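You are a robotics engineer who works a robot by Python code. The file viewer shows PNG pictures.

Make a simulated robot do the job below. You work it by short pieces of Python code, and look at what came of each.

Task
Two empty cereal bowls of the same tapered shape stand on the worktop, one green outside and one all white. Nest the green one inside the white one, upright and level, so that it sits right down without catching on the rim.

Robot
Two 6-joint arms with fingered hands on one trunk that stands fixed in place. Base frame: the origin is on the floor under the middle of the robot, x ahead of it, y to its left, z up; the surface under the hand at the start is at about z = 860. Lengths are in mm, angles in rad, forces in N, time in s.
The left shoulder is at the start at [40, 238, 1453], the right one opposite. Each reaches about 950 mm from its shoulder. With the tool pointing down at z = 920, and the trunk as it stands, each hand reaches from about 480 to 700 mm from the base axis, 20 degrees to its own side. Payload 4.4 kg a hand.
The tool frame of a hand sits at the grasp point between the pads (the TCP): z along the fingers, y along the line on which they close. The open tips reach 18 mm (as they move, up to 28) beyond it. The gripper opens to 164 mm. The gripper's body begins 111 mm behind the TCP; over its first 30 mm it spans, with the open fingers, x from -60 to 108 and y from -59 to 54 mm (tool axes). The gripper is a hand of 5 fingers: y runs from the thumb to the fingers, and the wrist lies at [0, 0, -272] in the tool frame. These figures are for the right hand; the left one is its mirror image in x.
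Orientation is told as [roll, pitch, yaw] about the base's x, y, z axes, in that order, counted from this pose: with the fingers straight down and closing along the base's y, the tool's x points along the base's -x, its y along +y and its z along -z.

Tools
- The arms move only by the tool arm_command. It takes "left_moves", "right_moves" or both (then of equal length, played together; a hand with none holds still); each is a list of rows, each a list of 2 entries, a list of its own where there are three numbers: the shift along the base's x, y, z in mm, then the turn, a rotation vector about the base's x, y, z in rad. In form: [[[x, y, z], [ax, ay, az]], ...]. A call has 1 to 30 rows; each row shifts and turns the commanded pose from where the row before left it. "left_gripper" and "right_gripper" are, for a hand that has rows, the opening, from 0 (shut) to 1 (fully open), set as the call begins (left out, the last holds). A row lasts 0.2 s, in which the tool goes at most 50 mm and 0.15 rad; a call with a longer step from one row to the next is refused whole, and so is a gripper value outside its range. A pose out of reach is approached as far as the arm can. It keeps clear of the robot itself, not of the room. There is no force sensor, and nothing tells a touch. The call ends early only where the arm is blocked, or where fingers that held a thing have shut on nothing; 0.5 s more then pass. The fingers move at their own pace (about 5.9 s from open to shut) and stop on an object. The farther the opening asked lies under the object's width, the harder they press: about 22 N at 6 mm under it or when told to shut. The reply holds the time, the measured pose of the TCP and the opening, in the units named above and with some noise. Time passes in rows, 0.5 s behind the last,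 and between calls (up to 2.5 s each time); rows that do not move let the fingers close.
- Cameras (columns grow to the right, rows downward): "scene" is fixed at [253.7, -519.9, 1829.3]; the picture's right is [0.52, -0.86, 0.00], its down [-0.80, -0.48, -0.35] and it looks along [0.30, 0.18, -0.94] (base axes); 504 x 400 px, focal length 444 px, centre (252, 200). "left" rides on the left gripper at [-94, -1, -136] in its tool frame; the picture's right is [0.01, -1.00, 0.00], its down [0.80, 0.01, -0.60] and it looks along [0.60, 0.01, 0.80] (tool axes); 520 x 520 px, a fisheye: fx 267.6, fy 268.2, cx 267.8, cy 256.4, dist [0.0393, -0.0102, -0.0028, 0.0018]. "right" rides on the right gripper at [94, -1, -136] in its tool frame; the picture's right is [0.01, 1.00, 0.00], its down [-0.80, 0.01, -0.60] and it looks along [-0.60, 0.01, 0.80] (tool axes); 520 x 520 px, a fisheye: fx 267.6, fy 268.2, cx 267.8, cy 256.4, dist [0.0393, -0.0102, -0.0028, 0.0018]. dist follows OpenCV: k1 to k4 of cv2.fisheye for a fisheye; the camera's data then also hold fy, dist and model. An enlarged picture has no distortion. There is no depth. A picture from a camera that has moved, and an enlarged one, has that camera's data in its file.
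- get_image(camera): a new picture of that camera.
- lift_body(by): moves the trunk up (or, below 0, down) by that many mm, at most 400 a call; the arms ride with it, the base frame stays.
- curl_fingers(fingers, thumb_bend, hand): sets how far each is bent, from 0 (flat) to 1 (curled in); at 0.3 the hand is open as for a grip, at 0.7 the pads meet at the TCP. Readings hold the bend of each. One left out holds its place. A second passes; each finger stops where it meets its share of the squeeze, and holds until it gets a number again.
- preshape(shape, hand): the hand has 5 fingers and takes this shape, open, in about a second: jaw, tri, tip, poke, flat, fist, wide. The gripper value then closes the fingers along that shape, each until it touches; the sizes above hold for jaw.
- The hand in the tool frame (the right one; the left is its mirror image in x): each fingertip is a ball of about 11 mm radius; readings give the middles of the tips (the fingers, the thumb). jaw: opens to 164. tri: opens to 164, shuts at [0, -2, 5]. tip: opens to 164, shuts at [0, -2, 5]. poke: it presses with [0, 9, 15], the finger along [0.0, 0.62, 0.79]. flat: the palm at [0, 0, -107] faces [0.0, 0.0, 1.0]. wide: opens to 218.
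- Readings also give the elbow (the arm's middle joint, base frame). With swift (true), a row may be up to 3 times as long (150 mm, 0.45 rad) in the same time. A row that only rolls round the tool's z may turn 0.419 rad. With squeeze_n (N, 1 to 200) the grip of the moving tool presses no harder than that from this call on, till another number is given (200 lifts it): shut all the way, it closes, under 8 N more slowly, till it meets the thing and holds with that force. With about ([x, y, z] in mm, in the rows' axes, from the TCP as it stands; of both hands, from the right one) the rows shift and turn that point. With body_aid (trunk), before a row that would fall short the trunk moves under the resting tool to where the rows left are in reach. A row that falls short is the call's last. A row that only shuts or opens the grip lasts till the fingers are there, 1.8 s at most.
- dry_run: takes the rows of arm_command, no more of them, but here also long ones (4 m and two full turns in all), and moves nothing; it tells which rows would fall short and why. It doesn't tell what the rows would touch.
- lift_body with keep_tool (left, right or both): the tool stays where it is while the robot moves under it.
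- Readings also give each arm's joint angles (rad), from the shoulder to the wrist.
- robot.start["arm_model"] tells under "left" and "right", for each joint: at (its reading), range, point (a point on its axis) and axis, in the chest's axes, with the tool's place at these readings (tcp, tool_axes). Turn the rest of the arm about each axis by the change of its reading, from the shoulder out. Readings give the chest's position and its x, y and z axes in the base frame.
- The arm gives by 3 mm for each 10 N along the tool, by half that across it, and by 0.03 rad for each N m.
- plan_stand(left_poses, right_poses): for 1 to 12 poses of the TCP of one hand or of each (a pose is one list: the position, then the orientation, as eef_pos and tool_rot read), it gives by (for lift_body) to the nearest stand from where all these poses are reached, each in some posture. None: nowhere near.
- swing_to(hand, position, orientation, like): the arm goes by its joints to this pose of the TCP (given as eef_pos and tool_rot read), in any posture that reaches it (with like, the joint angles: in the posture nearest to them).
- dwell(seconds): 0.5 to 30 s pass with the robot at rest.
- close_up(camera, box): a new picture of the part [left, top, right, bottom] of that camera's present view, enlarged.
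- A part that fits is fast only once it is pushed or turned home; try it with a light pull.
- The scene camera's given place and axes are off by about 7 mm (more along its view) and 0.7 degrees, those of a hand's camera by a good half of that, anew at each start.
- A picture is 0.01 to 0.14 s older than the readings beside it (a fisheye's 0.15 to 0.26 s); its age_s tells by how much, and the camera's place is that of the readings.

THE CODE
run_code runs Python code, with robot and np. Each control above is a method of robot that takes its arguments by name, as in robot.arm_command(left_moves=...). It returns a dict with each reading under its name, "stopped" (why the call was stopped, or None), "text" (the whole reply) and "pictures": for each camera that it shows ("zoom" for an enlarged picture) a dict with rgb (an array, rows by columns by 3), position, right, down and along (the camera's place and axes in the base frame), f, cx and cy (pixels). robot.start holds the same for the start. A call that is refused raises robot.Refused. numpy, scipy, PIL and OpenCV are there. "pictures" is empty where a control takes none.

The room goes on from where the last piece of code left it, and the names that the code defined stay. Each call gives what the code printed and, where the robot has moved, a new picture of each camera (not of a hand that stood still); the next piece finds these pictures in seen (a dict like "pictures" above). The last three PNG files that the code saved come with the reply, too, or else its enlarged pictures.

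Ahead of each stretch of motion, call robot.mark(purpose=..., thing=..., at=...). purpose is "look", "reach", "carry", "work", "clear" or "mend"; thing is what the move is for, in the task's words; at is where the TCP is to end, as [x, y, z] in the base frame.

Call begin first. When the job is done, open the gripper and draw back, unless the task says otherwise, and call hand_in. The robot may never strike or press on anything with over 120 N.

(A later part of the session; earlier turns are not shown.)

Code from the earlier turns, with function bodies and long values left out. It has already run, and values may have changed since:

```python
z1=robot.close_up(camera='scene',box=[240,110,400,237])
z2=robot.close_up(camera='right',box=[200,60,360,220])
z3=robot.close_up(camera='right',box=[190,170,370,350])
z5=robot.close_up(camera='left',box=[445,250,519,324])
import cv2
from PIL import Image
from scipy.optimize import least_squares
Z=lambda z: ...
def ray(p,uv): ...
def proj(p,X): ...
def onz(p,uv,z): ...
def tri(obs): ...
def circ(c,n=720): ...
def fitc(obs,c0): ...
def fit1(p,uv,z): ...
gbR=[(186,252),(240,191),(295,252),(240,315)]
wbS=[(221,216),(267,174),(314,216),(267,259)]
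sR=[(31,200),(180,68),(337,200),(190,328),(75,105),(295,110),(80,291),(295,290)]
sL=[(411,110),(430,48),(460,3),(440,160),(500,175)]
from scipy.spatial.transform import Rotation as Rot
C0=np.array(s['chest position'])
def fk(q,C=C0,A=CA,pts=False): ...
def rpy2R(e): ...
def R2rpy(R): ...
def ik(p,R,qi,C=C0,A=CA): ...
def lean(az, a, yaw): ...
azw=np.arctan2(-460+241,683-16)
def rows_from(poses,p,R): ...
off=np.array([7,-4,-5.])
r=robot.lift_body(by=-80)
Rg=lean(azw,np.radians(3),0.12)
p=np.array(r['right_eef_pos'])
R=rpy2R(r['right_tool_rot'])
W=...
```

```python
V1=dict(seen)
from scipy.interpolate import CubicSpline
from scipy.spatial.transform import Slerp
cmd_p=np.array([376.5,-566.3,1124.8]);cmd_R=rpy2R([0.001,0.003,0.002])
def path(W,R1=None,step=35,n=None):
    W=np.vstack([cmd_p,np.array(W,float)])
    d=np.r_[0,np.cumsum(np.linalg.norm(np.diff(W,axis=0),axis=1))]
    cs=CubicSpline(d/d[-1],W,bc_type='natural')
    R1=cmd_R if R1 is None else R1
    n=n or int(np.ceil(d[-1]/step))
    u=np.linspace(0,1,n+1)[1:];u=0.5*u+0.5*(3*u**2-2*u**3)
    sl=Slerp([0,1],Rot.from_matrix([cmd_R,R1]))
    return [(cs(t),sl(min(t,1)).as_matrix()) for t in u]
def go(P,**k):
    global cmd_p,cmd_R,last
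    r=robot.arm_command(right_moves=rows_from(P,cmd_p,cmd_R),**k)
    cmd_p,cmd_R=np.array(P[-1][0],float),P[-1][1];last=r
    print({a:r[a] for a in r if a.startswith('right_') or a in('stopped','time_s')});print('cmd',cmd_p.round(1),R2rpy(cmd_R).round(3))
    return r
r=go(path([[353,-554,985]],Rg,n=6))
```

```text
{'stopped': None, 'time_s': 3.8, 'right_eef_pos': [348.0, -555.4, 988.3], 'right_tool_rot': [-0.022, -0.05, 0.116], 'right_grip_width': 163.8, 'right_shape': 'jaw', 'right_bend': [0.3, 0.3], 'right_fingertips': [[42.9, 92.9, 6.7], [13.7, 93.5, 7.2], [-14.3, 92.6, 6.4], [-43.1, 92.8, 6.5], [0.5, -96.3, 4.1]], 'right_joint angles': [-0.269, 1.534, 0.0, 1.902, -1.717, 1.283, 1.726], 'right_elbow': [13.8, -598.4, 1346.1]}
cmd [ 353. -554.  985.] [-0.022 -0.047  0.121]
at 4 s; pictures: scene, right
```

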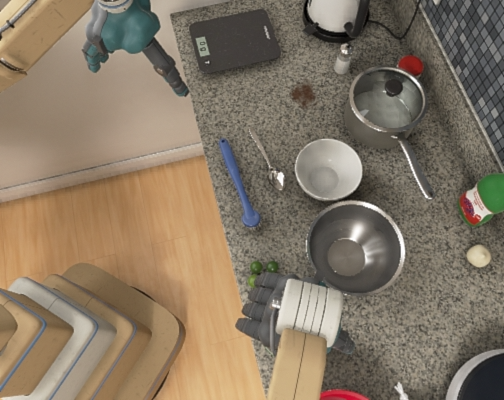

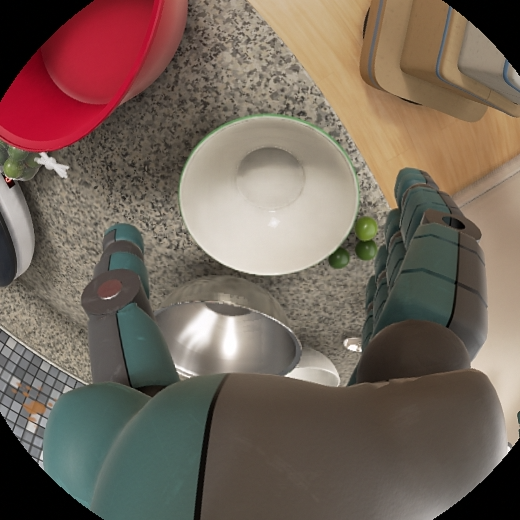

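```python
V2=dict(seen)
z7=robot.close_up(camera='right',box=[165,95,375,295])
print({k:z7[k] for k in z7 if k not in('pictures','text')})
print({a:b for a,b in Z(z7).items() if a!='rgb'})
print({a:b for a,b in V2['right'].items() if a!='rgb'})
from scipy.ndimage import map_coordinates,gaussian_filter
def edge_pts(p,c,w=8,n=72):
    # outermost edge of the smooth white/green region along radial lines
    img=p['rgb'].astype(float);out=[]
    for t in np.linspace(0,2*np.pi,n,endpoint=False):
        rr=np.arange(c[3]-w,c[3]+w,0.1)
        uv=proj(p,np.stack([c[0]+rr*np.cos(t),c[1]+rr*np.sin(t),np.full(len(rr),c[2])],1))
        v=np.stack([map_coordinates(img[...,k],[uv[:,1],uv[:,0]],order=1) for k in range(3)],1)
        g=gaussian_filter(v[:,1]-v[:,0],3)
        if g.max()>4: out.append(uv[g.argmax()])
    return np.array(out)
E=[]
for p in (Z(z2),V1['right'],V2['right'],Z(z7)):
    e=edge_pts(p,[353,-554,934,73.5]);E.append((p,e));print(len(e),[fit1(p,e,z) for z in (928,934,940)])
print(fitc(E,[353,-554,934,73]))
print(fitc([E[0],E[3]],[353,-554,934,73]))
print(robot.dry_run(right_moves=[[[0,0,-1],[0,0,0]]])['text'])
```

```text
{'stopped': None, '2.08 times; it has an f, cx and cy of its own': ''}
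{'position': array([ 247.5, -565.2, 1119.2]), 'right': array([-0.1261,  0.9917, -0.0224]), 'down': array([0.7612, 0.1112, 0.6389]), 'along': array([ 0.6361,  0.0635, -0.769 ]), 'f': 557.5, 'cx': 253.7, 'cy': 417.2, 'age_s': 0.216}
{'position': array([ 247.5, -565.2, 1119.2]), 'right': array([-0.1261,  0.9917, -0.0224]), 'down': array([0.7612, 0.1112, 0.6389]), 'along': array([ 0.6361,  0.0635, -0.769 ]), 'f': 267.6, 'cx': 267.8, 'cy': 256.4, 'fy': 268.2, 'dist': array([ 0.0393, -0.0102, -0.0028,  0.0018]), 'model': 'fisheye', 'age_s': 0.216}
72 [(array([ 353.5, -554.5,   74.1]), np.float64(0.16)), (array([ 352.5, -554.7,   73.1]), np.float64(0.15)), (array([ 351.5, -554.9,   72. ]), np.float64(0.15))]
41 [(array([ 354.7, -555.3,   73.9]), np.float64(0.18)), (array([ 353.4, -555.5,   72.6]), np.float64(0.17)), (array([ 352.2, -555.7,   71.2]), np.float64(0.17))]
44 [(array([ 359.9, -554.3,   78.5]), np.float64(2.7)), (array([ 356.3, -554.7,   76. ]), np.float64(2.62)), (array([ 352.8, -555. ,   73.6]), np.float64(2.53))]
55 [(array([ 356.7, -554.2,   76.1]), np.float64(2.48)), (array([ 353.3, -554.6,   73.7]), np.float64(2.4)), (array([ 349.9, -554.9,   71.3]), np.float64(2.33))]
(array([ 351.52219176, -554.971452  ,  939.42599181,   72.00756442]), np.float64(1.8756362918013083))
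(array([ 351.84414072, -554.76714807,  936.99152734,   72.54391445]), np.float64(1.564952420670693))
every row is in reach
right fingertips at the last pose, as now bent (base frame): [[295.0, -466.0, 975.0], [323.0, -463.0, 977.0], [351.0, -459.0, 978.0], [380.0, -456.0, 980.0], [359.0, -649.0, 985.0]]
at 4 s; pictures: scene, 043_zoom.png
```

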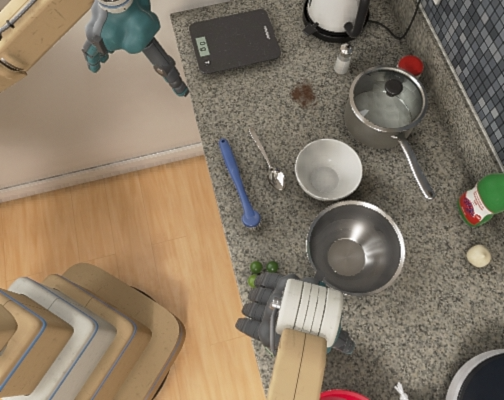

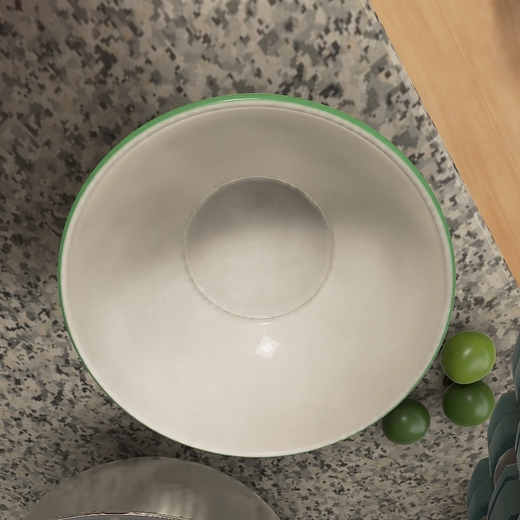

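```python
def clean(p,e,z=934):
    for _ in range(4):
        c,_r=fit1(p,e,z);d=np.abs(np.linalg.norm(onz(p,e,z)[:,:2]-c[:2],axis=1)-c[2]);e=e[d<max(0.6,1.8*_r)]
    return e
E=[(p,clean(p,e)) for p,e in E]
for p,e in E:print(len(e),[fit1(p,e,z) for z in (930,934,938)])
print(fitc(E,[353,-554,934,73]))
g7=[(58,275),(456,275),(250,93),(260,457),(110,152),(400,145),(105,392),(410,395)]
print(fit1(Z(z7),g7,934))
b7=[(184,250),(333,247),(258,177),(260,322)]
print(fitc([(Z(z2),gbR),(Z(z7),b7)],[350,-550,870,30]))
print('limes',tri([(Z(z2),(410,325)),(Z(z7),(468,357))]),tri([(Z(z2),(371,395)),(Z(z7),(406,421))]))
# overlay of fingertips
p=V2['right'];img=cv2.resize(p['rgb'].copy(),None,fx=2,fy=2,interpolation=cv2.INTER_CUBIC)
Rm=rpy2R(r['right_tool_rot']);pm=p['position']-Rm@np.array([94,-1,-136]);print('tcp from camera',pm)
for t in r['right_fingertips']:
    X=pm+Rm@np.array(t);d=X-p['position'];d/=np.linalg.norm(d);a=np.cross(d,[0,0,1]);a/=np.linalg.norm(a);b=np.cross(d,a)
    uv=proj(p,[X+11*(np.cos(k)*a+np.sin(k)*b) for k in np.linspace(0,6.28,40)])
    cv2.polylines(img,[(uv*2).round().astype(np.int32)],True,(255,0,0),1)
Image.fromarray(img).save('a.png')
```

```text
72 [(array([ 353.2, -554.5,   73.8]), np.float64(0.15)), (array([ 352.5, -554.7,   73.1]), np.float64(0.15)), (array([ 351.8, -554.8,   72.4]), np.float64(0.15))]
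41 [(array([ 354.2, -555.3,   73.5]), np.float64(0.18)), (array([ 353.4, -555.5,   72.6]), np.float64(0.17)), (array([ 352.6, -555.6,   71.7]), np.float64(0.17))]
35 [(array([ 353.3, -556. ,   73.7]), np.float64(0.08)), (array([ 351.1, -556.1,   72.1]), np.float64(0.08)), (array([ 348.8, -556.3,   70.6]), np.float64(0.08))]
51 [(array([ 354. , -555.5,   74. ]), np.float64(0.14)), (array([ 351.7, -555.7,   72.5]), np.float64(0.14)), (array([ 349.5, -555.9,   70.9]), np.float64(0.14))]
(array([ 353.30095359, -555.26006894,  931.08197435,   73.47078589]), np.float64(0.5529233325406746))
(array([ 351.4, -555.1,   73.2]), np.float64(0.34))
(array([ 352.23930597, -554.40511755,  878.08994893,   34.04734705]), np.float64(0.6267388986668214))
limes (array([ 391.92155547, -440.65468279,  876.72887414]), [np.float64(0.6985936462853918), np.float64(0.6985936462853406)]) (array([ 438.63323198, -459.17386103,  876.26097535]), [np.float64(0.40370573784408487), np.float64(0.4037057378440657)])
tcp from camera [ 347.73309023 -555.52600653  988.07890531]
at 4 s; pictures: a.png
```

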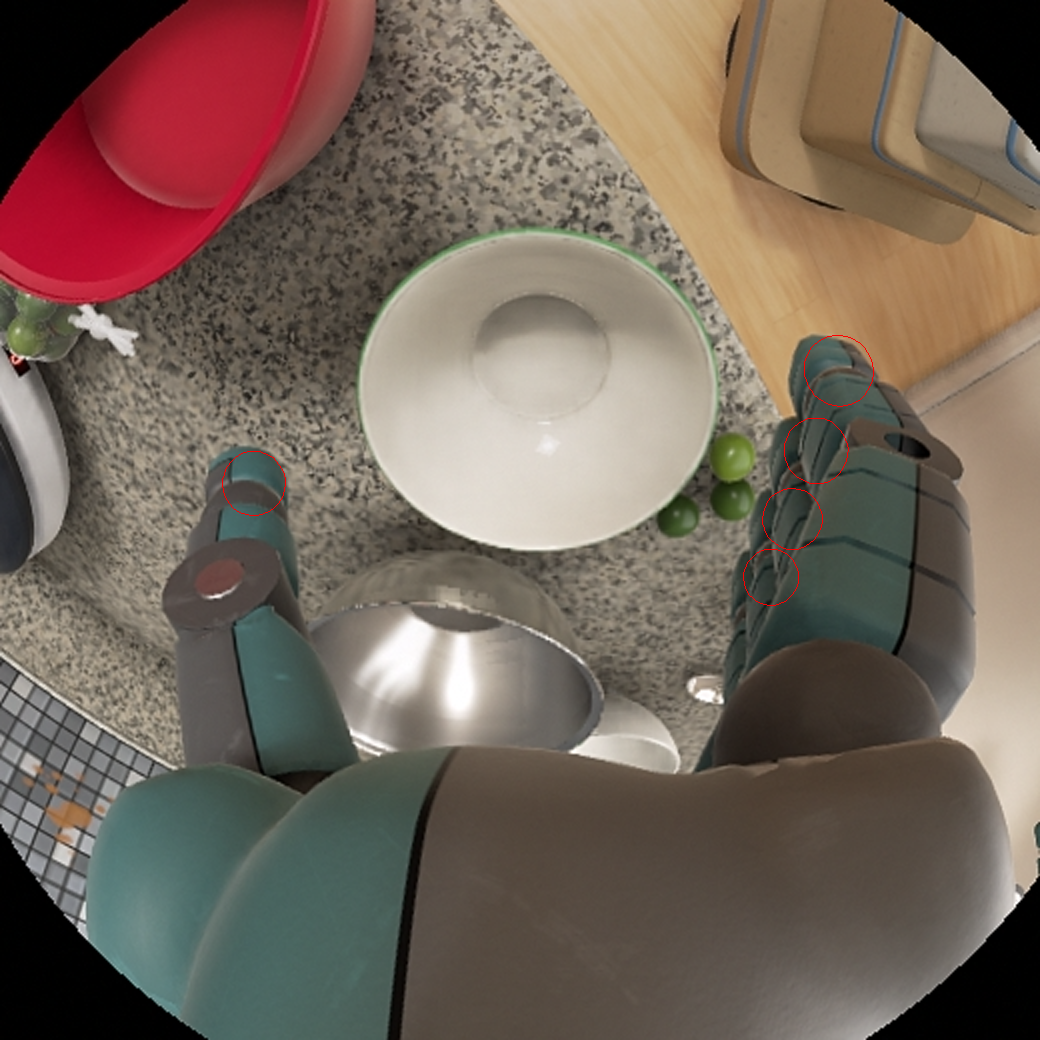

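```python
cmd_p=np.array([347.9,-555.4,988.2])
Rg=rpy2R([0.02,-0.05,0.12])
W=[[353,-551.5,932],[356,-550,990],[378,-540,1035],[430,-532,1050],[500,-524,1050],[560,-512,1050],[620,-492,1048],[683,-460,1025],[683,-460,950],[688,-460,948]]
d=robot.dry_run(right_moves=rows_from([(w,Rg) for w in W],cmd_p,cmd_R));print(d['text'])
if d['text'].startswith('every'):
    r=go(path([[352.5,-552,960],[353,-551.5,932]],Rg,n=5))
```

```text
right hand would fall short: row 10 (row 10: the arm is stretched; short by 4.0 mm and 0.0 rad; the last pose is in reach with the trunk moved by -50.0 mm; with body_aid the robot looks for a place from which the rows are in reach)
right fingertips at the last pose, as now bent (base frame): [[635.0, -370.0, 940.0], [663.0, -367.0, 942.0], [691.0, -364.0, 943.0], [720.0, -360.0, 945.0], [700.0, -553.0, 942.0]]
at 4 s; pictures: scene
```

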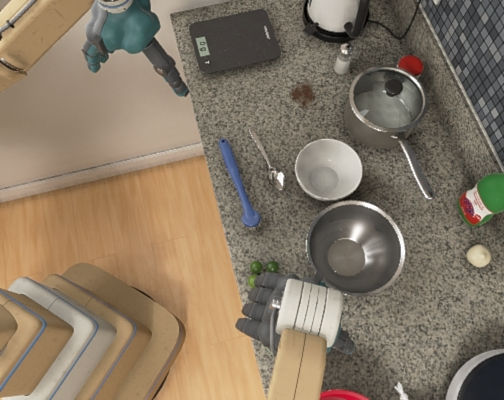

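```python
Rg=rpy2R([0.015,-0.075,0.12])
d=robot.dry_run(right_moves=rows_from([(w,Rg) for w in W],cmd_p,cmd_R));print(d['text'])
if d['text'].startswith('every'):
    r=go(path([[352.5,-552,960],[352.5,-551.5,932]],Rg,n=5))
```

```text
every row is in reach
right fingertips at the last pose, as now bent (base frame): [[635.0, -370.0, 938.0], [664.0, -367.0, 941.0], [691.0, -364.0, 943.0], [720.0, -360.0, 945.0], [700.0, -553.0, 942.0]]
{'stopped': None, 'time_s': 5.9, 'right_eef_pos': [354.0, -550.0, 932.3], 'right_tool_rot': [0.015, -0.078, 0.118], 'right_grip_width': 163.8, 'right_shape': 'jaw', 'right_bend': [0.3, 0.3], 'right_fingertips': [[42.9, 92.9, 6.7], [13.7, 93.5, 7.2], [-14.3, 92.6, 6.4], [-43.1, 92.8, 6.5], [0.5, -96.3, 4.1]], 'right_joint angles': [-0.216, 1.292, 0.0, 1.834, -1.885, 1.353, 1.644], 'right_elbow': [4.1, -581.4, 1262.7]}
cmd [ 352.5 -551.5  932. ] [ 0.015 -0.075  0.12 ]
at 6 s; pictures: scene, right
```

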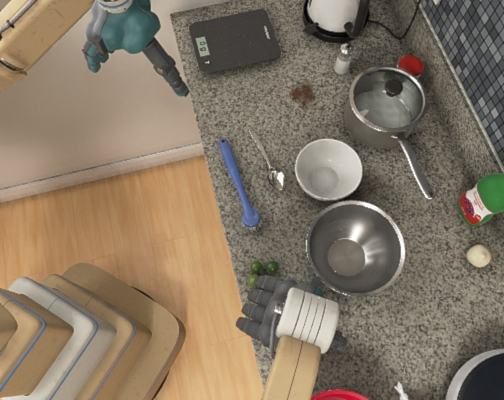

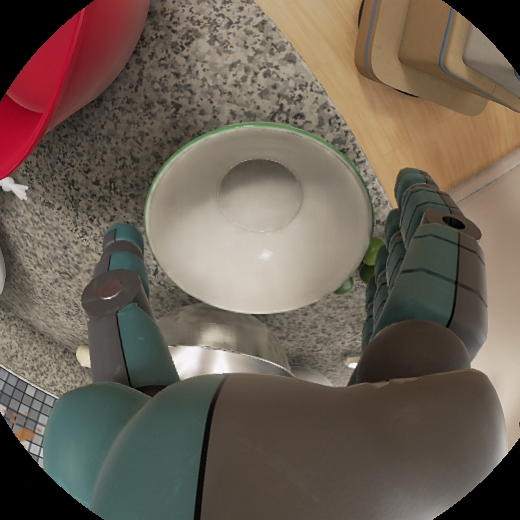

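```python
V3=dict(seen)
z8=robot.close_up(camera='right',box=[90,70,440,380])
e=clean(Z(z8),edge_pts(Z(z8),[353,-555,931,73.5],w=5),931);print(len(e),[fit1(Z(z8),e,z) for z in (928,931,934)])
E.append((Z(z8),e));print(fitc(E,[353,-554,934,73]))
p=V3['right'];Image.fromarray(cv2.resize(p['rgb'][100:380,70:470].copy(),None,fx=3,fy=3,interpolation=cv2.INTER_CUBIC)).save('a.png')
Image.fromarray(Z(z8)['rgb']).resize((1040,2*Z(z8)['rgb'].shape[0]),Image.LANCZOS).save('b.png')
```

```text
33 [(array([ 355.2, -554.7,   74.1]), np.float64(0.5)), (array([ 352.8, -555. ,   72.4]), np.float64(0.49)), (array([ 350.4, -555.2,   70.7]), np.float64(0.48))]
(array([ 353.41713223, -555.20944746,  930.9187188 ,   73.43186415]), np.float64(0.6059180125236349))
at 6 s; pictures: a.png, b.png
```

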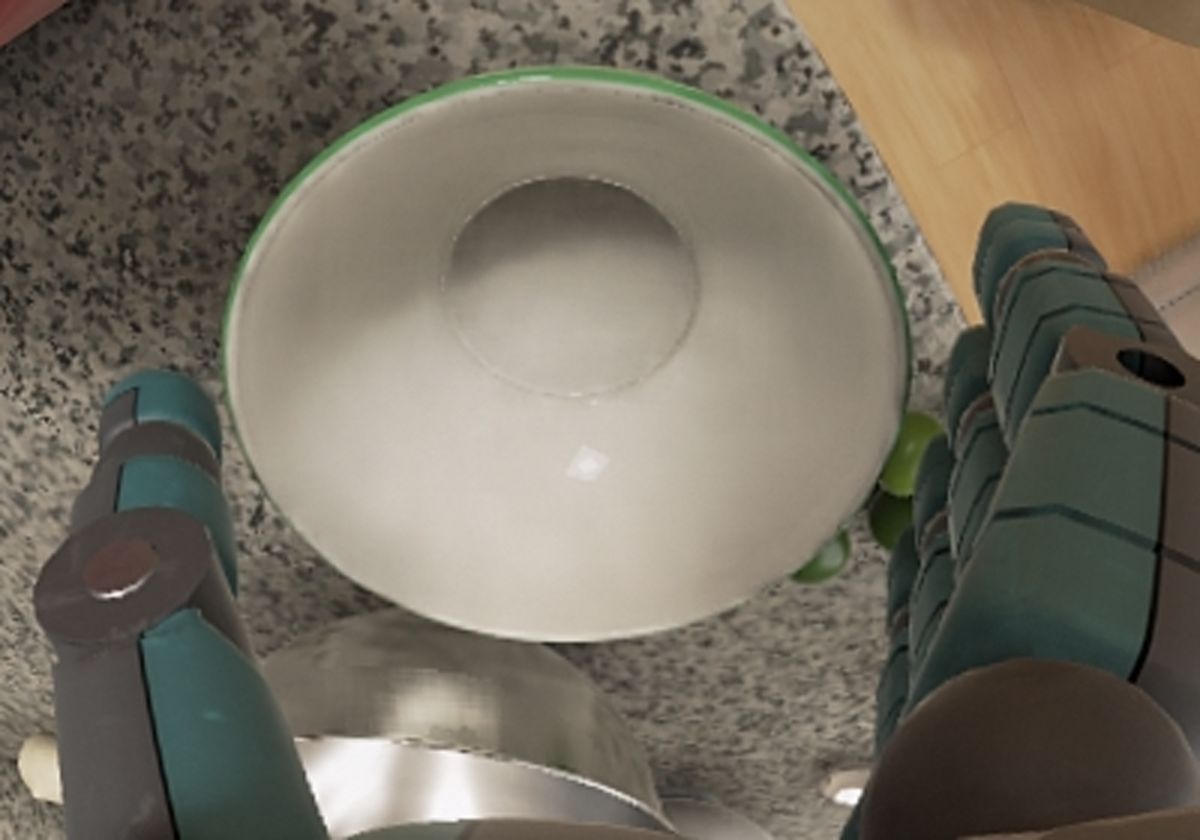

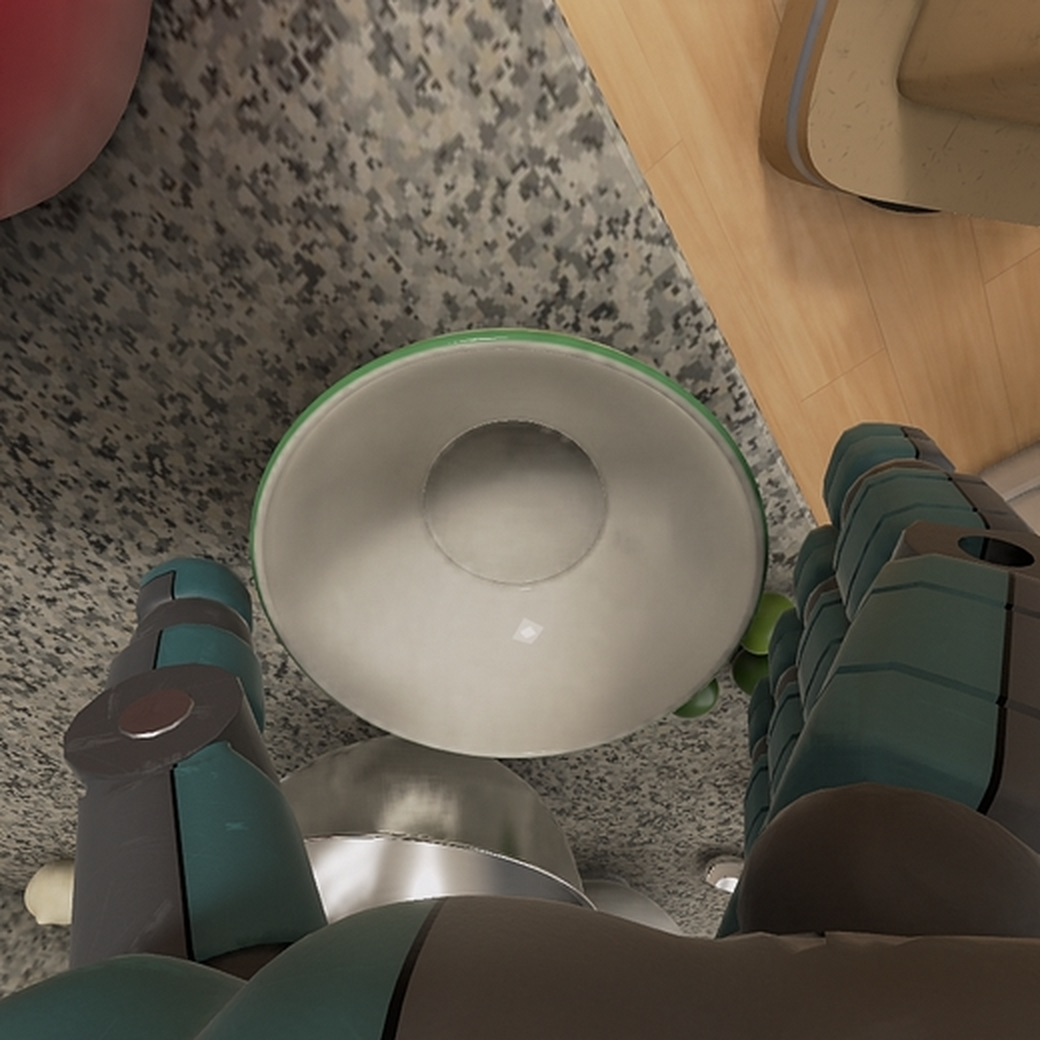

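```python
t=cmd_p+[-0.5,-1.5,-2]
r=go([(t,cmd_R)]*6,right_gripper=0.6,squeeze_n=18)
```

```text
{'stopped': None, 'time_s': 7.3, 'right_eef_pos': [352.7, -549.8, 929.5], 'right_tool_rot': [0.015, -0.08, 0.118], 'right_grip_width': 146.4, 'right_shape': 'jaw', 'right_bend': [0.37, 0.32], 'right_fingertips': [[43.7, 78.6, 7.2], [14.6, 78.5, 7.7], [-13.4, 77.8, 6.4], [-42.1, 77.7, 6.9], [0.1, -94.0, 2.7]], 'right_joint angles': [-0.22, 1.288, 0.0, 1.831, -1.888, 1.349, 1.639], 'right_elbow': [1.2, -580.1, 1259.0]}
cmd [ 352. -553.  930.] [ 0.015 -0.075  0.12 ]
at 7 s; pictures: scene, right
```

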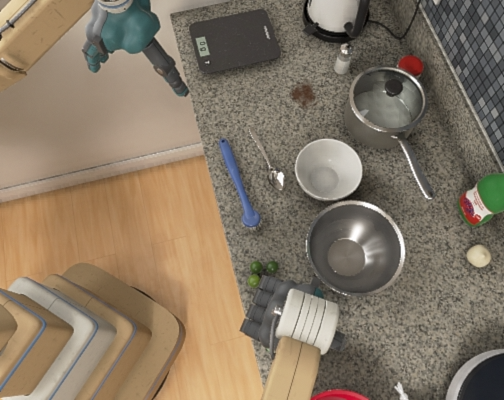

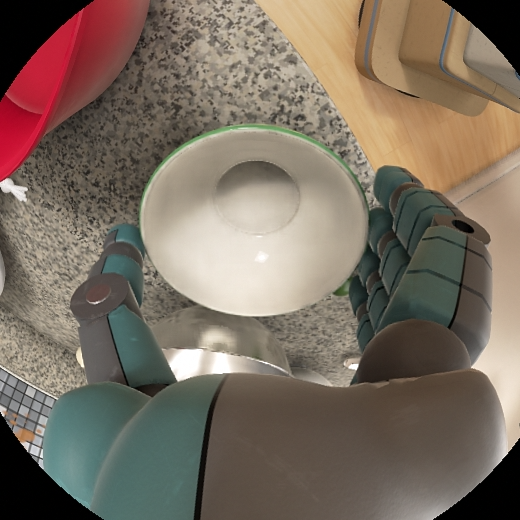

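```python
r=robot.dwell(seconds=0.6);print({a:r[a] for a in r if a.startswith('right_') or a in('stopped','time_s')})
z9=robot.close_up(camera='right',box=[90,70,440,380])
Image.fromarray(Z(z9)['rgb']).resize((1040,1040),Image.LANCZOS).save('b.png')
print(last['text'])
```

```text
{'stopped': None, 'time_s': 7.9, 'right_eef_pos': [352.4, -550.9, 929.7], 'right_tool_rot': [0.012, -0.081, 0.116], 'right_grip_width': 145.2, 'right_shape': 'jaw', 'right_bend': [0.37, 0.32], 'right_fingertips': [[43.7, 78.6, 7.2], [14.6, 78.5, 7.7], [-13.4, 77.8, 6.4], [-42.1, 77.7, 6.9], [-0.2, -89.8, 3.9]], 'right_joint angles': [-0.22, 1.288, 0.0, 1.833, -1.89, 1.349, 1.641], 'right_elbow': [1.2, -580.1, 1259.0]}
time_s: 7.3
left_eef_pos: [629.4, -27.6, 1060.9]
left_tool_rot: [0.001, 0.002, 0.003]
left_grip_width: 163.9
left_shape: jaw
left_bend: [0.3, 0.3]
left_fingertips: [[-42.5, 92.7, 6.0], [-13.0, 92.8, 5.5], [13.7, 92.8, 7.1], [43.0, 92.7, 5.9], [-0.1, -96.9, 3.6]]
left_joint angles: [1.173, -0.164, 0.0, 0.901, 0.106, -1.979, 2.044]
left_elbow: [343.3, 115.7, 1231.7]
right_eef_pos: [352.7, -549.8, 929.5]
right_tool_rot: [0.015, -0.08, 0.118]
right_grip_width: 146.4
right_shape: jaw
right_bend: [0.37, 0.32]
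right_fingertips: [[43.7, 78.6, 7.2], [14.6, 78.5, 7.7], [-13.4, 77.8, 6.4], [-42.1, 77.7, 6.9], [0.1, -94.0, 2.7]]
right_joint angles: [-0.22, 1.288, 0.0, 1.831, -1.888, 1.349, 1.639]
right_elbow: [1.2, -580.1, 1259.0]
right joints allow a turn about the tool's z of: [1.396, -4.538]
trunk travel left (down, up): [-612.0, 130.0]
chest position: [7.9, -5.6, 1358.6]
chest axes: [[1.0, 0.0, -0.0091], [0.0, 1.0, 0.004], [0.0091, -0.004, 1.0]]
at 8 s; pictures: scene, b.png
```

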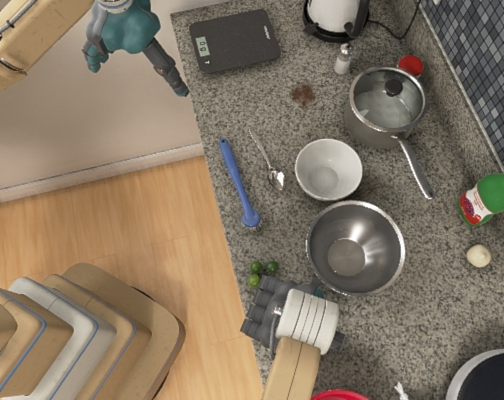

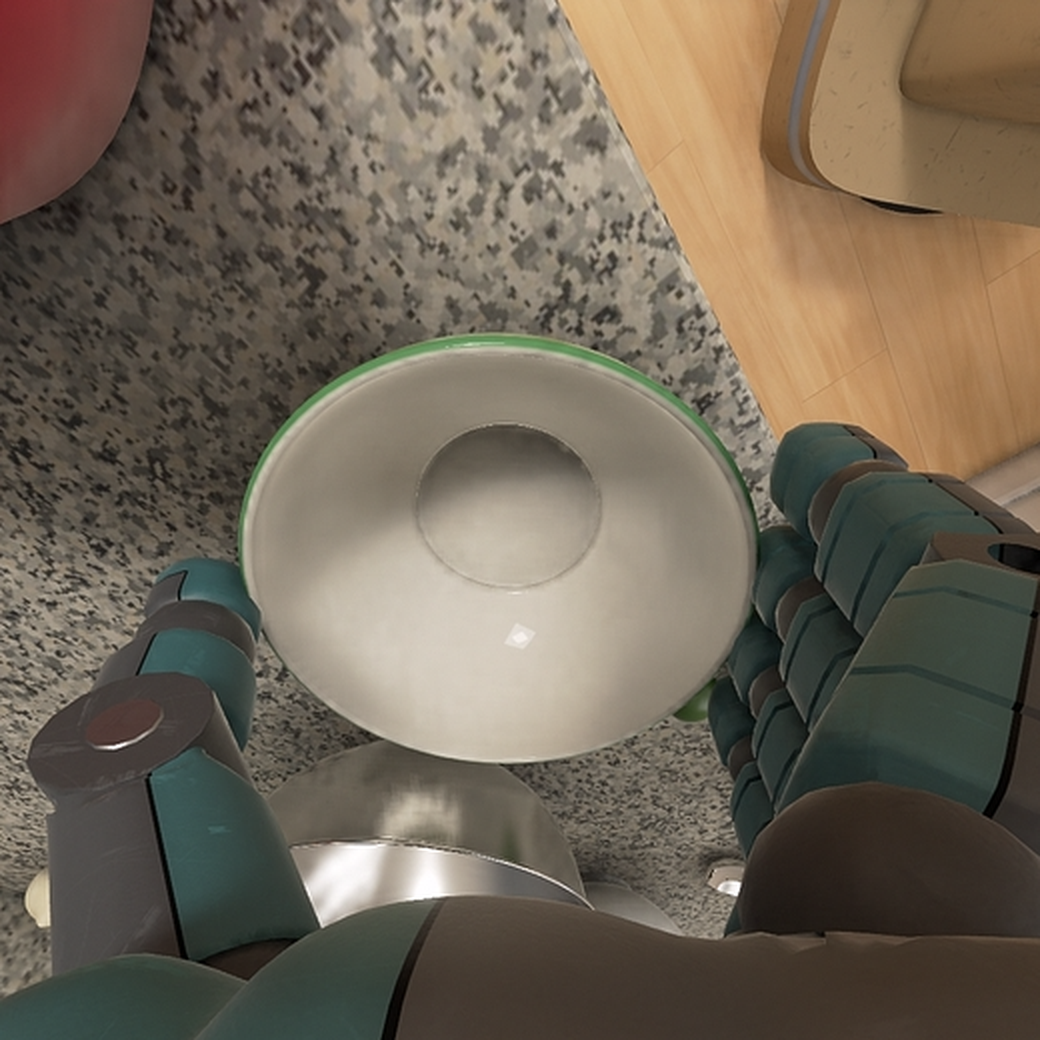

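```python
za=robot.close_up(camera='right',box=[95,200,185,290])
zb=robot.close_up(camera='right',box=[320,190,420,300])
e=clean(Z(z9),edge_pts(Z(z9),[353,-557,930,73.5],w=5),930);print(len(e),[fit1(Z(z9),e,z) for z in (928,930,932)])
print(Z(z9)['position'])
```

```text
31 [(array([ 358.8, -559.3,   75.4]), np.float64(0.51)), (array([ 357.1, -559.4,   74.2]), np.float64(0.5)), (array([ 355.5, -559.5,   73.1]), np.float64(0.49))]
[ 250.7 -566.4 1058.2]
at 8 s; pictures: 057_zoom.png, 058_zoom.png
```

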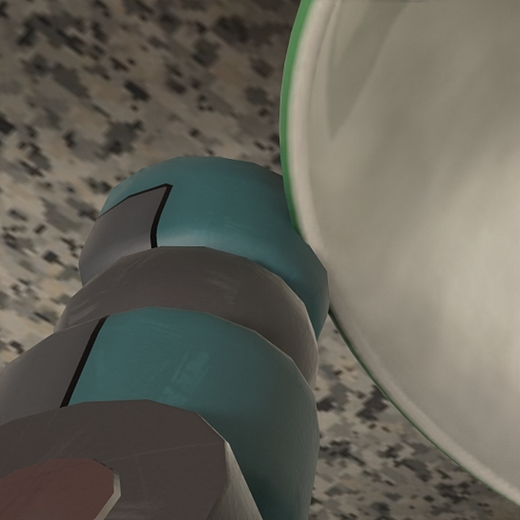

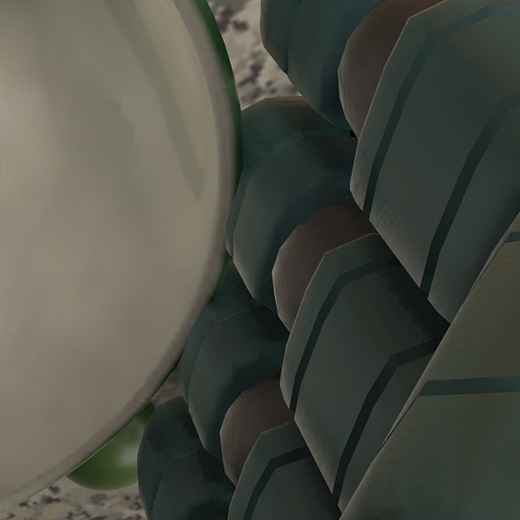

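```python
robot.mark(purpose='carry',thing='green bowl',at=[680,-455,950])
r=go(path([cmd_p+[0,2,40]],n=4))
z10=robot.close_up(camera='right',box=[90,70,440,380])
Image.fromarray(np.hstack([Z(z9)['rgb'],Z(z10)['rgb']])).save('b.png')
```

```text
{'stopped': None, 'time_s': 9.2, 'right_eef_pos': [354.3, -548.6, 968.7], 'right_tool_rot': [0.016, -0.079, 0.117], 'right_grip_width': 144.6, 'right_shape': 'jaw', 'right_bend': [0.38, 0.32], 'right_fingertips': [[43.7, 78.6, 7.2], [14.6, 78.5, 7.7], [-13.4, 77.8, 6.4], [-42.1, 77.7, 6.9], [-0.2, -89.8, 3.9]], 'right_joint angles': [-0.258, 1.461, 0.0, 1.88, -1.744, 1.278, 1.691], 'right_elbow': [8.9, -597.8, 1318.5]}
cmd [ 352. -551.  970.] [ 0.015 -0.075  0.12 ]
at 9 s; pictures: scene, right, b.png
```

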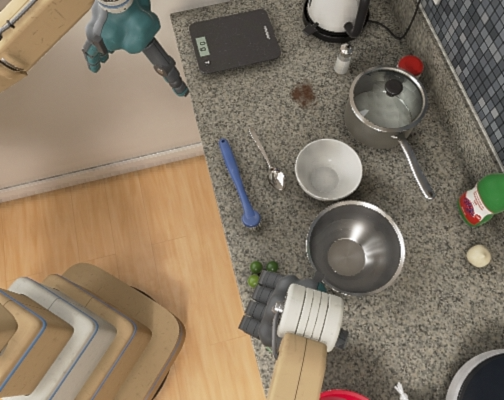

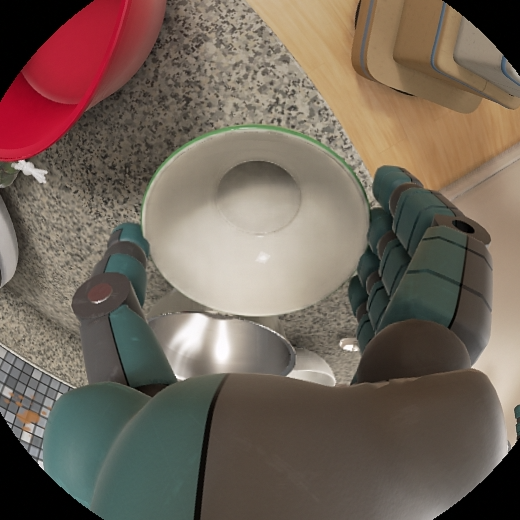

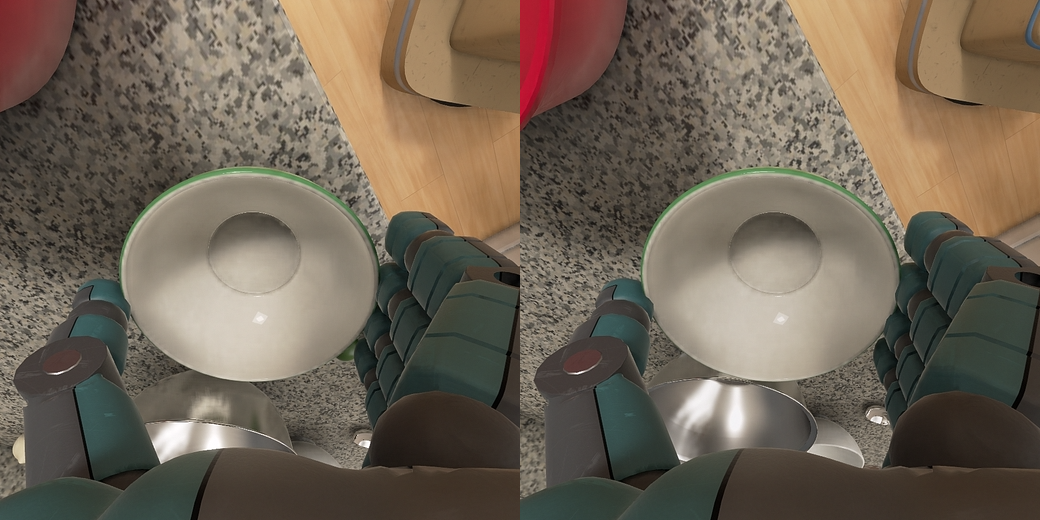

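```python
sS2=[(307,247),(355,201),(405,247),(355,295),(321,214),(391,214),(321,281),(391,281)]
sR1=[(188,262),(252,211),(316,265),(252,317)]
print('steel',fitc([(Z(z3),sR),(V2['scene'],sS2),(Z(z5),sL),(V1['right'],sR1)],[550,-550,950,100]))
P=path([[356,-548,1005],[380,-540,1040],[430,-532,1054],[500,-523,1055],[560,-510,1055],[625,-486,1051],[668,-461,1038],[679,-455,1022]],n=16)
d=robot.dry_run(right_moves=rows_from(P,cmd_p,cmd_R));print(d['text'])
if d['text'].startswith('every'): r=go(P)
```

```text
steel (array([ 546.25896738, -586.64283196,  958.15392316,   99.1059962 ]), np.float64(5.4525100183480735))
every row is in reach
right fingertips at the last pose, as now bent (base frame): [[628.0, -380.0, 1012.0], [657.0, -377.0, 1014.0], [684.0, -374.0, 1017.0], [713.0, -370.0, 1019.0], [690.0, -542.0, 1016.0]]
{'stopped': None, 'time_s': 12.7, 'right_eef_pos': [681.6, -453.4, 1020.0], 'right_tool_rot': [0.015, -0.076, 0.118], 'right_grip_width': 145.2, 'right_shape': 'jaw', 'right_bend': [0.38, 0.32], 'right_fingertips': [[43.2, 76.9, 6.8], [14.6, 78.5, 7.7], [-13.4, 77.8, 6.4], [-42.9, 77.2, 6.9], [-0.2, -91.3, 4.0]], 'right_joint angles': [0.976, 0.614, 0.0, 0.778, -2.627, 1.749, 1.304], 'right_elbow': [331.7, -395.7, 1243.5]}
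cmd [ 679. -455. 1022.] [ 0.015 -0.075  0.12 ]
at 13 s; pictures: scene, right
```

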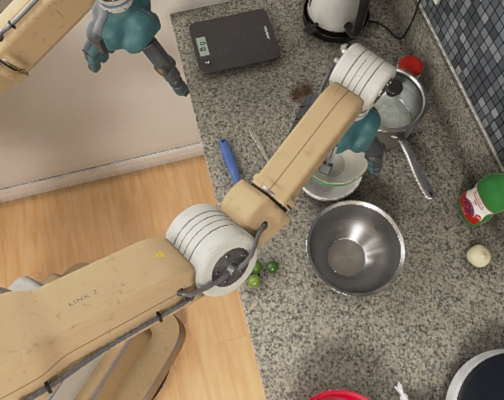

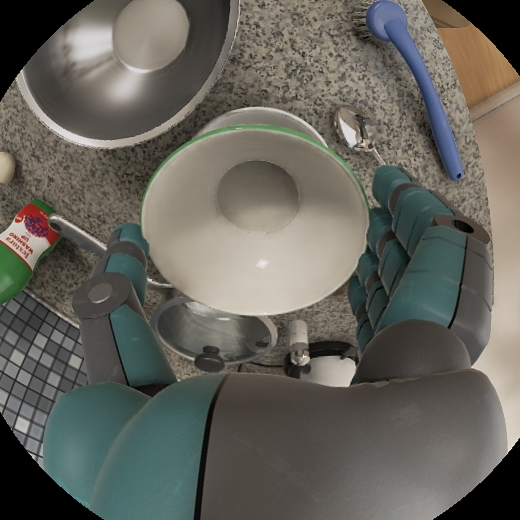

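```python
V4=dict(seen)
z11=robot.close_up(camera='right',box=[130,85,385,330])
z12=robot.close_up(camera='scene',box=[280,120,400,215])
z13=robot.close_up(camera='right',box=[180,70,345,200])
Image.fromarray(Z(z11)['rgb']).resize((1040,1040),Image.LANCZOS).save('a.png')
Image.fromarray(Z(z12)['rgb']).resize((1008,800),Image.LANCZOS).save('b.png')
Image.fromarray(Z(z13)['rgb']).resize((1040,1040),Image.LANCZOS).save('c.png')
print(Z(z11)['position'])
```

```text
[ 577.8 -469.4 1150.3]
at 13 s; pictures: a.png, b.png, c.png
```

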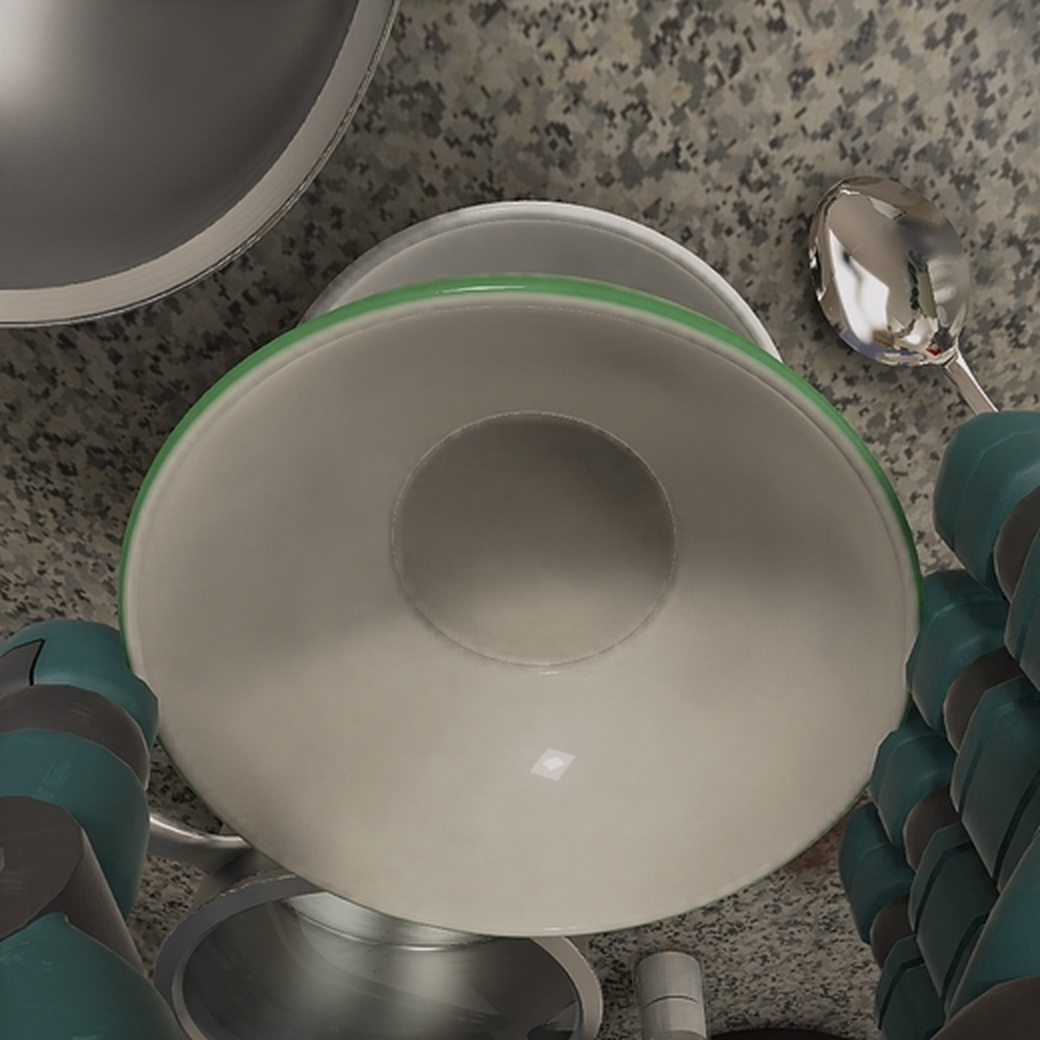

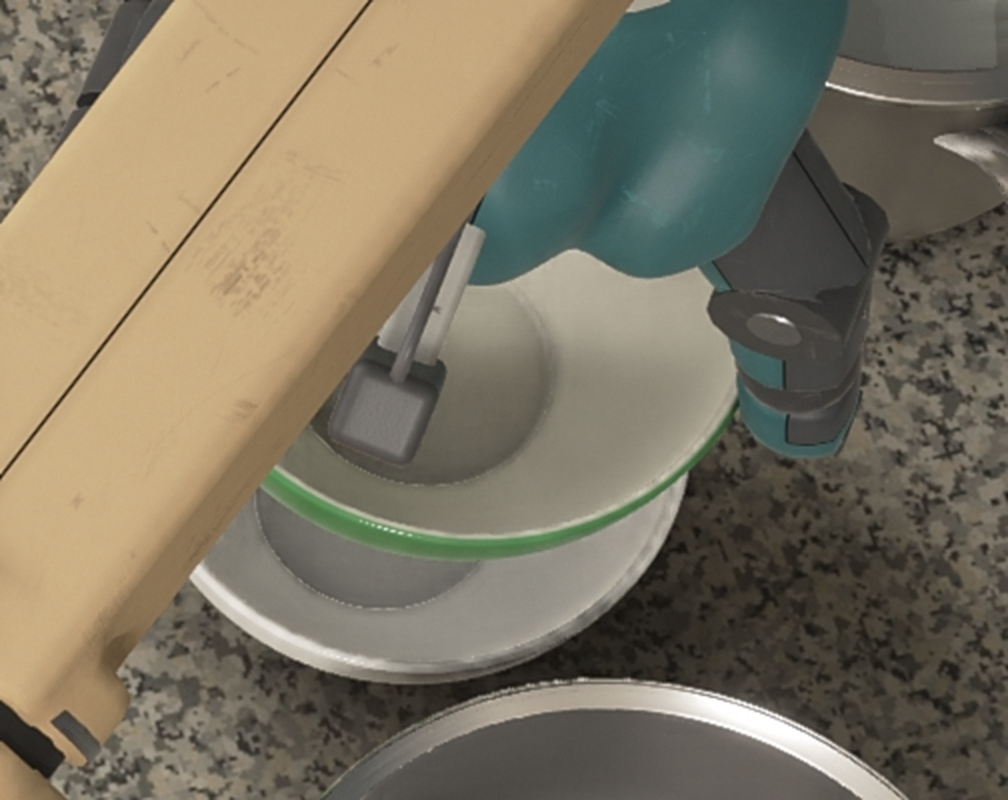

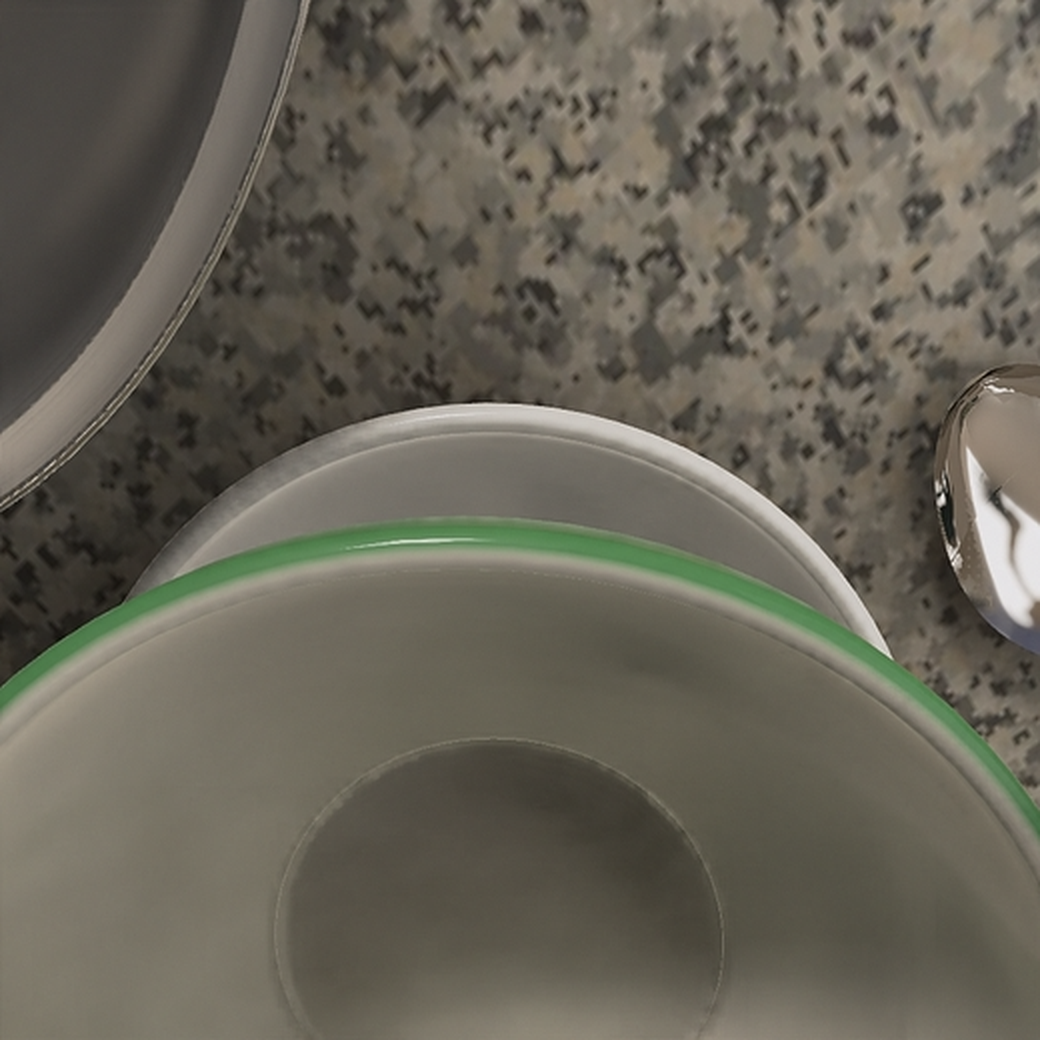

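```python
def fitR(p,uv,z,R,c0=(683,-460)):
    P=onz(p,uv,z)[:,:2]
    o=least_squares(lambda c:np.linalg.norm(P-c,axis=1)-R,c0);return o.x.round(1),np.sqrt(np.mean(o.fun**2)).round(2)
h=lambda a:np.array(a,float)/2
w11=h([(300,323),(345,268),(420,220),(520,200),(620,217),(700,264),(750,313),(781,358)])
g11=h([(119,600),(150,470),(250,357),(380,291),(510,273),(650,291),(790,367),(885,470),(922,595),(870,785),(750,880),(540,936),(340,897),(200,808)])
gb11=h([(390,538),(535,412),(678,538),(538,666)])
for z in (1017,1019,1021):print('green',z,fit1(Z(z11),g11,z))
for z in (962,966,970):print('green bottom',z,fit1(Z(z11),gb11,z))
for z in (927,929,931):print('white',z,fit1(Z(z11),w11,z),fitR(Z(z11),w11,z,74.5))
# scene: inner bottoms
gb12=h([(320,440),(370,475),(420,485),(480,473),(535,425),(555,370),(545,320),(515,283)])
wb12=h([(255,505),(275,555),(320,594),(380,609),(435,595),(475,563)])
for zw in (874,878):print('scene',fitR(Z(z12),gb12,zw+90,34.3),fitR(Z(z12),wb12,zw,34.3),fit1(Z(z1),wbS,zw))
```

```text
green 1017 (array([ 684.4, -461.9,   75.5]), np.float64(0.54))
green 1019 (array([ 682.8, -462.1,   74.3]), np.float64(0.53))
green 1021 (array([ 681.2, -462.2,   73.2]), np.float64(0.52))
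green bottom 962 (array([ 682.3, -461.4,   34.1]), np.float64(0.3))
green bottom 966 (array([ 680.1, -461.5,   33.4]), np.float64(0.3))
green bottom 970 (array([ 677.9, -461.7,   32.7]), np.float64(0.29))
white 927 (array([ 687.9, -461.5,   72.7]), np.float64(0.35)) (array([ 690.1, -461.4]), np.float64(0.47))
white 929 (array([ 687. , -461.6,   72.1]), np.float64(0.34)) (array([ 689.9, -461.5]), np.float64(0.54))
white 931 (array([ 686. , -461.7,   71.4]), np.float64(0.34)) (array([ 689.6, -461.5]), np.float64(0.63))
scene (array([ 689.9, -453. ]), np.float64(0.46)) (array([ 692.9, -454.2]), np.float64(0.39)) (array([ 693.2, -454.8,   34.5]), np.float64(0.08))
scene (array([ 687.9, -453.1]), np.float64(0.43)) (array([ 691.2, -454.4]), np.float64(0.44)) (array([ 691.4, -455.1,   34.3]), np.float64(0.08))
at 13 s; pictures: none, as the robot has not moved
```

```python
d=robot.dry_run(right_moves=rows_from([([683.5,-455.3,966],cmd_R),([686,-456,944],cmd_R)],cmd_p,cmd_R));print(d['text'])
if d['text'].startswith('every'):
    r=go(path([[682.5,-455.3,995],[683.5,-455.3,966]],n=5))
    z14=robot.close_up(camera='right',box=[130,85,385,330])
    z15=robot.close_up(camera='scene',box=[280,120,400,215])
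    Image.fromarray(Z(z14)['rgb']).resize((1040,1040),Image.LANCZOS).save('a.png')
    Image.fromarray(Z(z15)['rgb']).resize((1008,800),Image.LANCZOS).save('b.png')
    print(Z(z14)['position'])
```

```text
every row is in reach
right fingertips at the last pose, as now bent (base frame): [[635.0, -382.0, 934.0], [664.0, -378.0, 936.0], [691.0, -375.0, 939.0], [720.0, -372.0, 941.0], [697.0, -544.0, 938.0]]
{'stopped': None, 'time_s': 14.2, 'right_eef_pos': [685.8, -456.0, 964.6], 'right_tool_rot': [0.013, -0.078, 0.118], 'right_grip_width': 144.7, 'right_shape': 'jaw', 'right_bend': [0.38, 0.32], 'right_fingertips': [[43.2, 76.9, 6.8], [14.4, 77.3, 6.8], [-13.7, 77.0, 7.2], [-42.9, 77.2, 6.9], [-0.2, -91.3, 4.0]], 'right_joint angles': [0.965, 0.574, 0.0, 0.641, -2.655, 1.602, 1.26], 'right_elbow': [337.5, -380.2, 1232.8]}
cmd [ 683.5 -455.3  966. ] [ 0.015 -0.075  0.12 ]
[ 582.3 -471.6 1092.7]
at 14 s; pictures: scene, right, a.png, b.png
```

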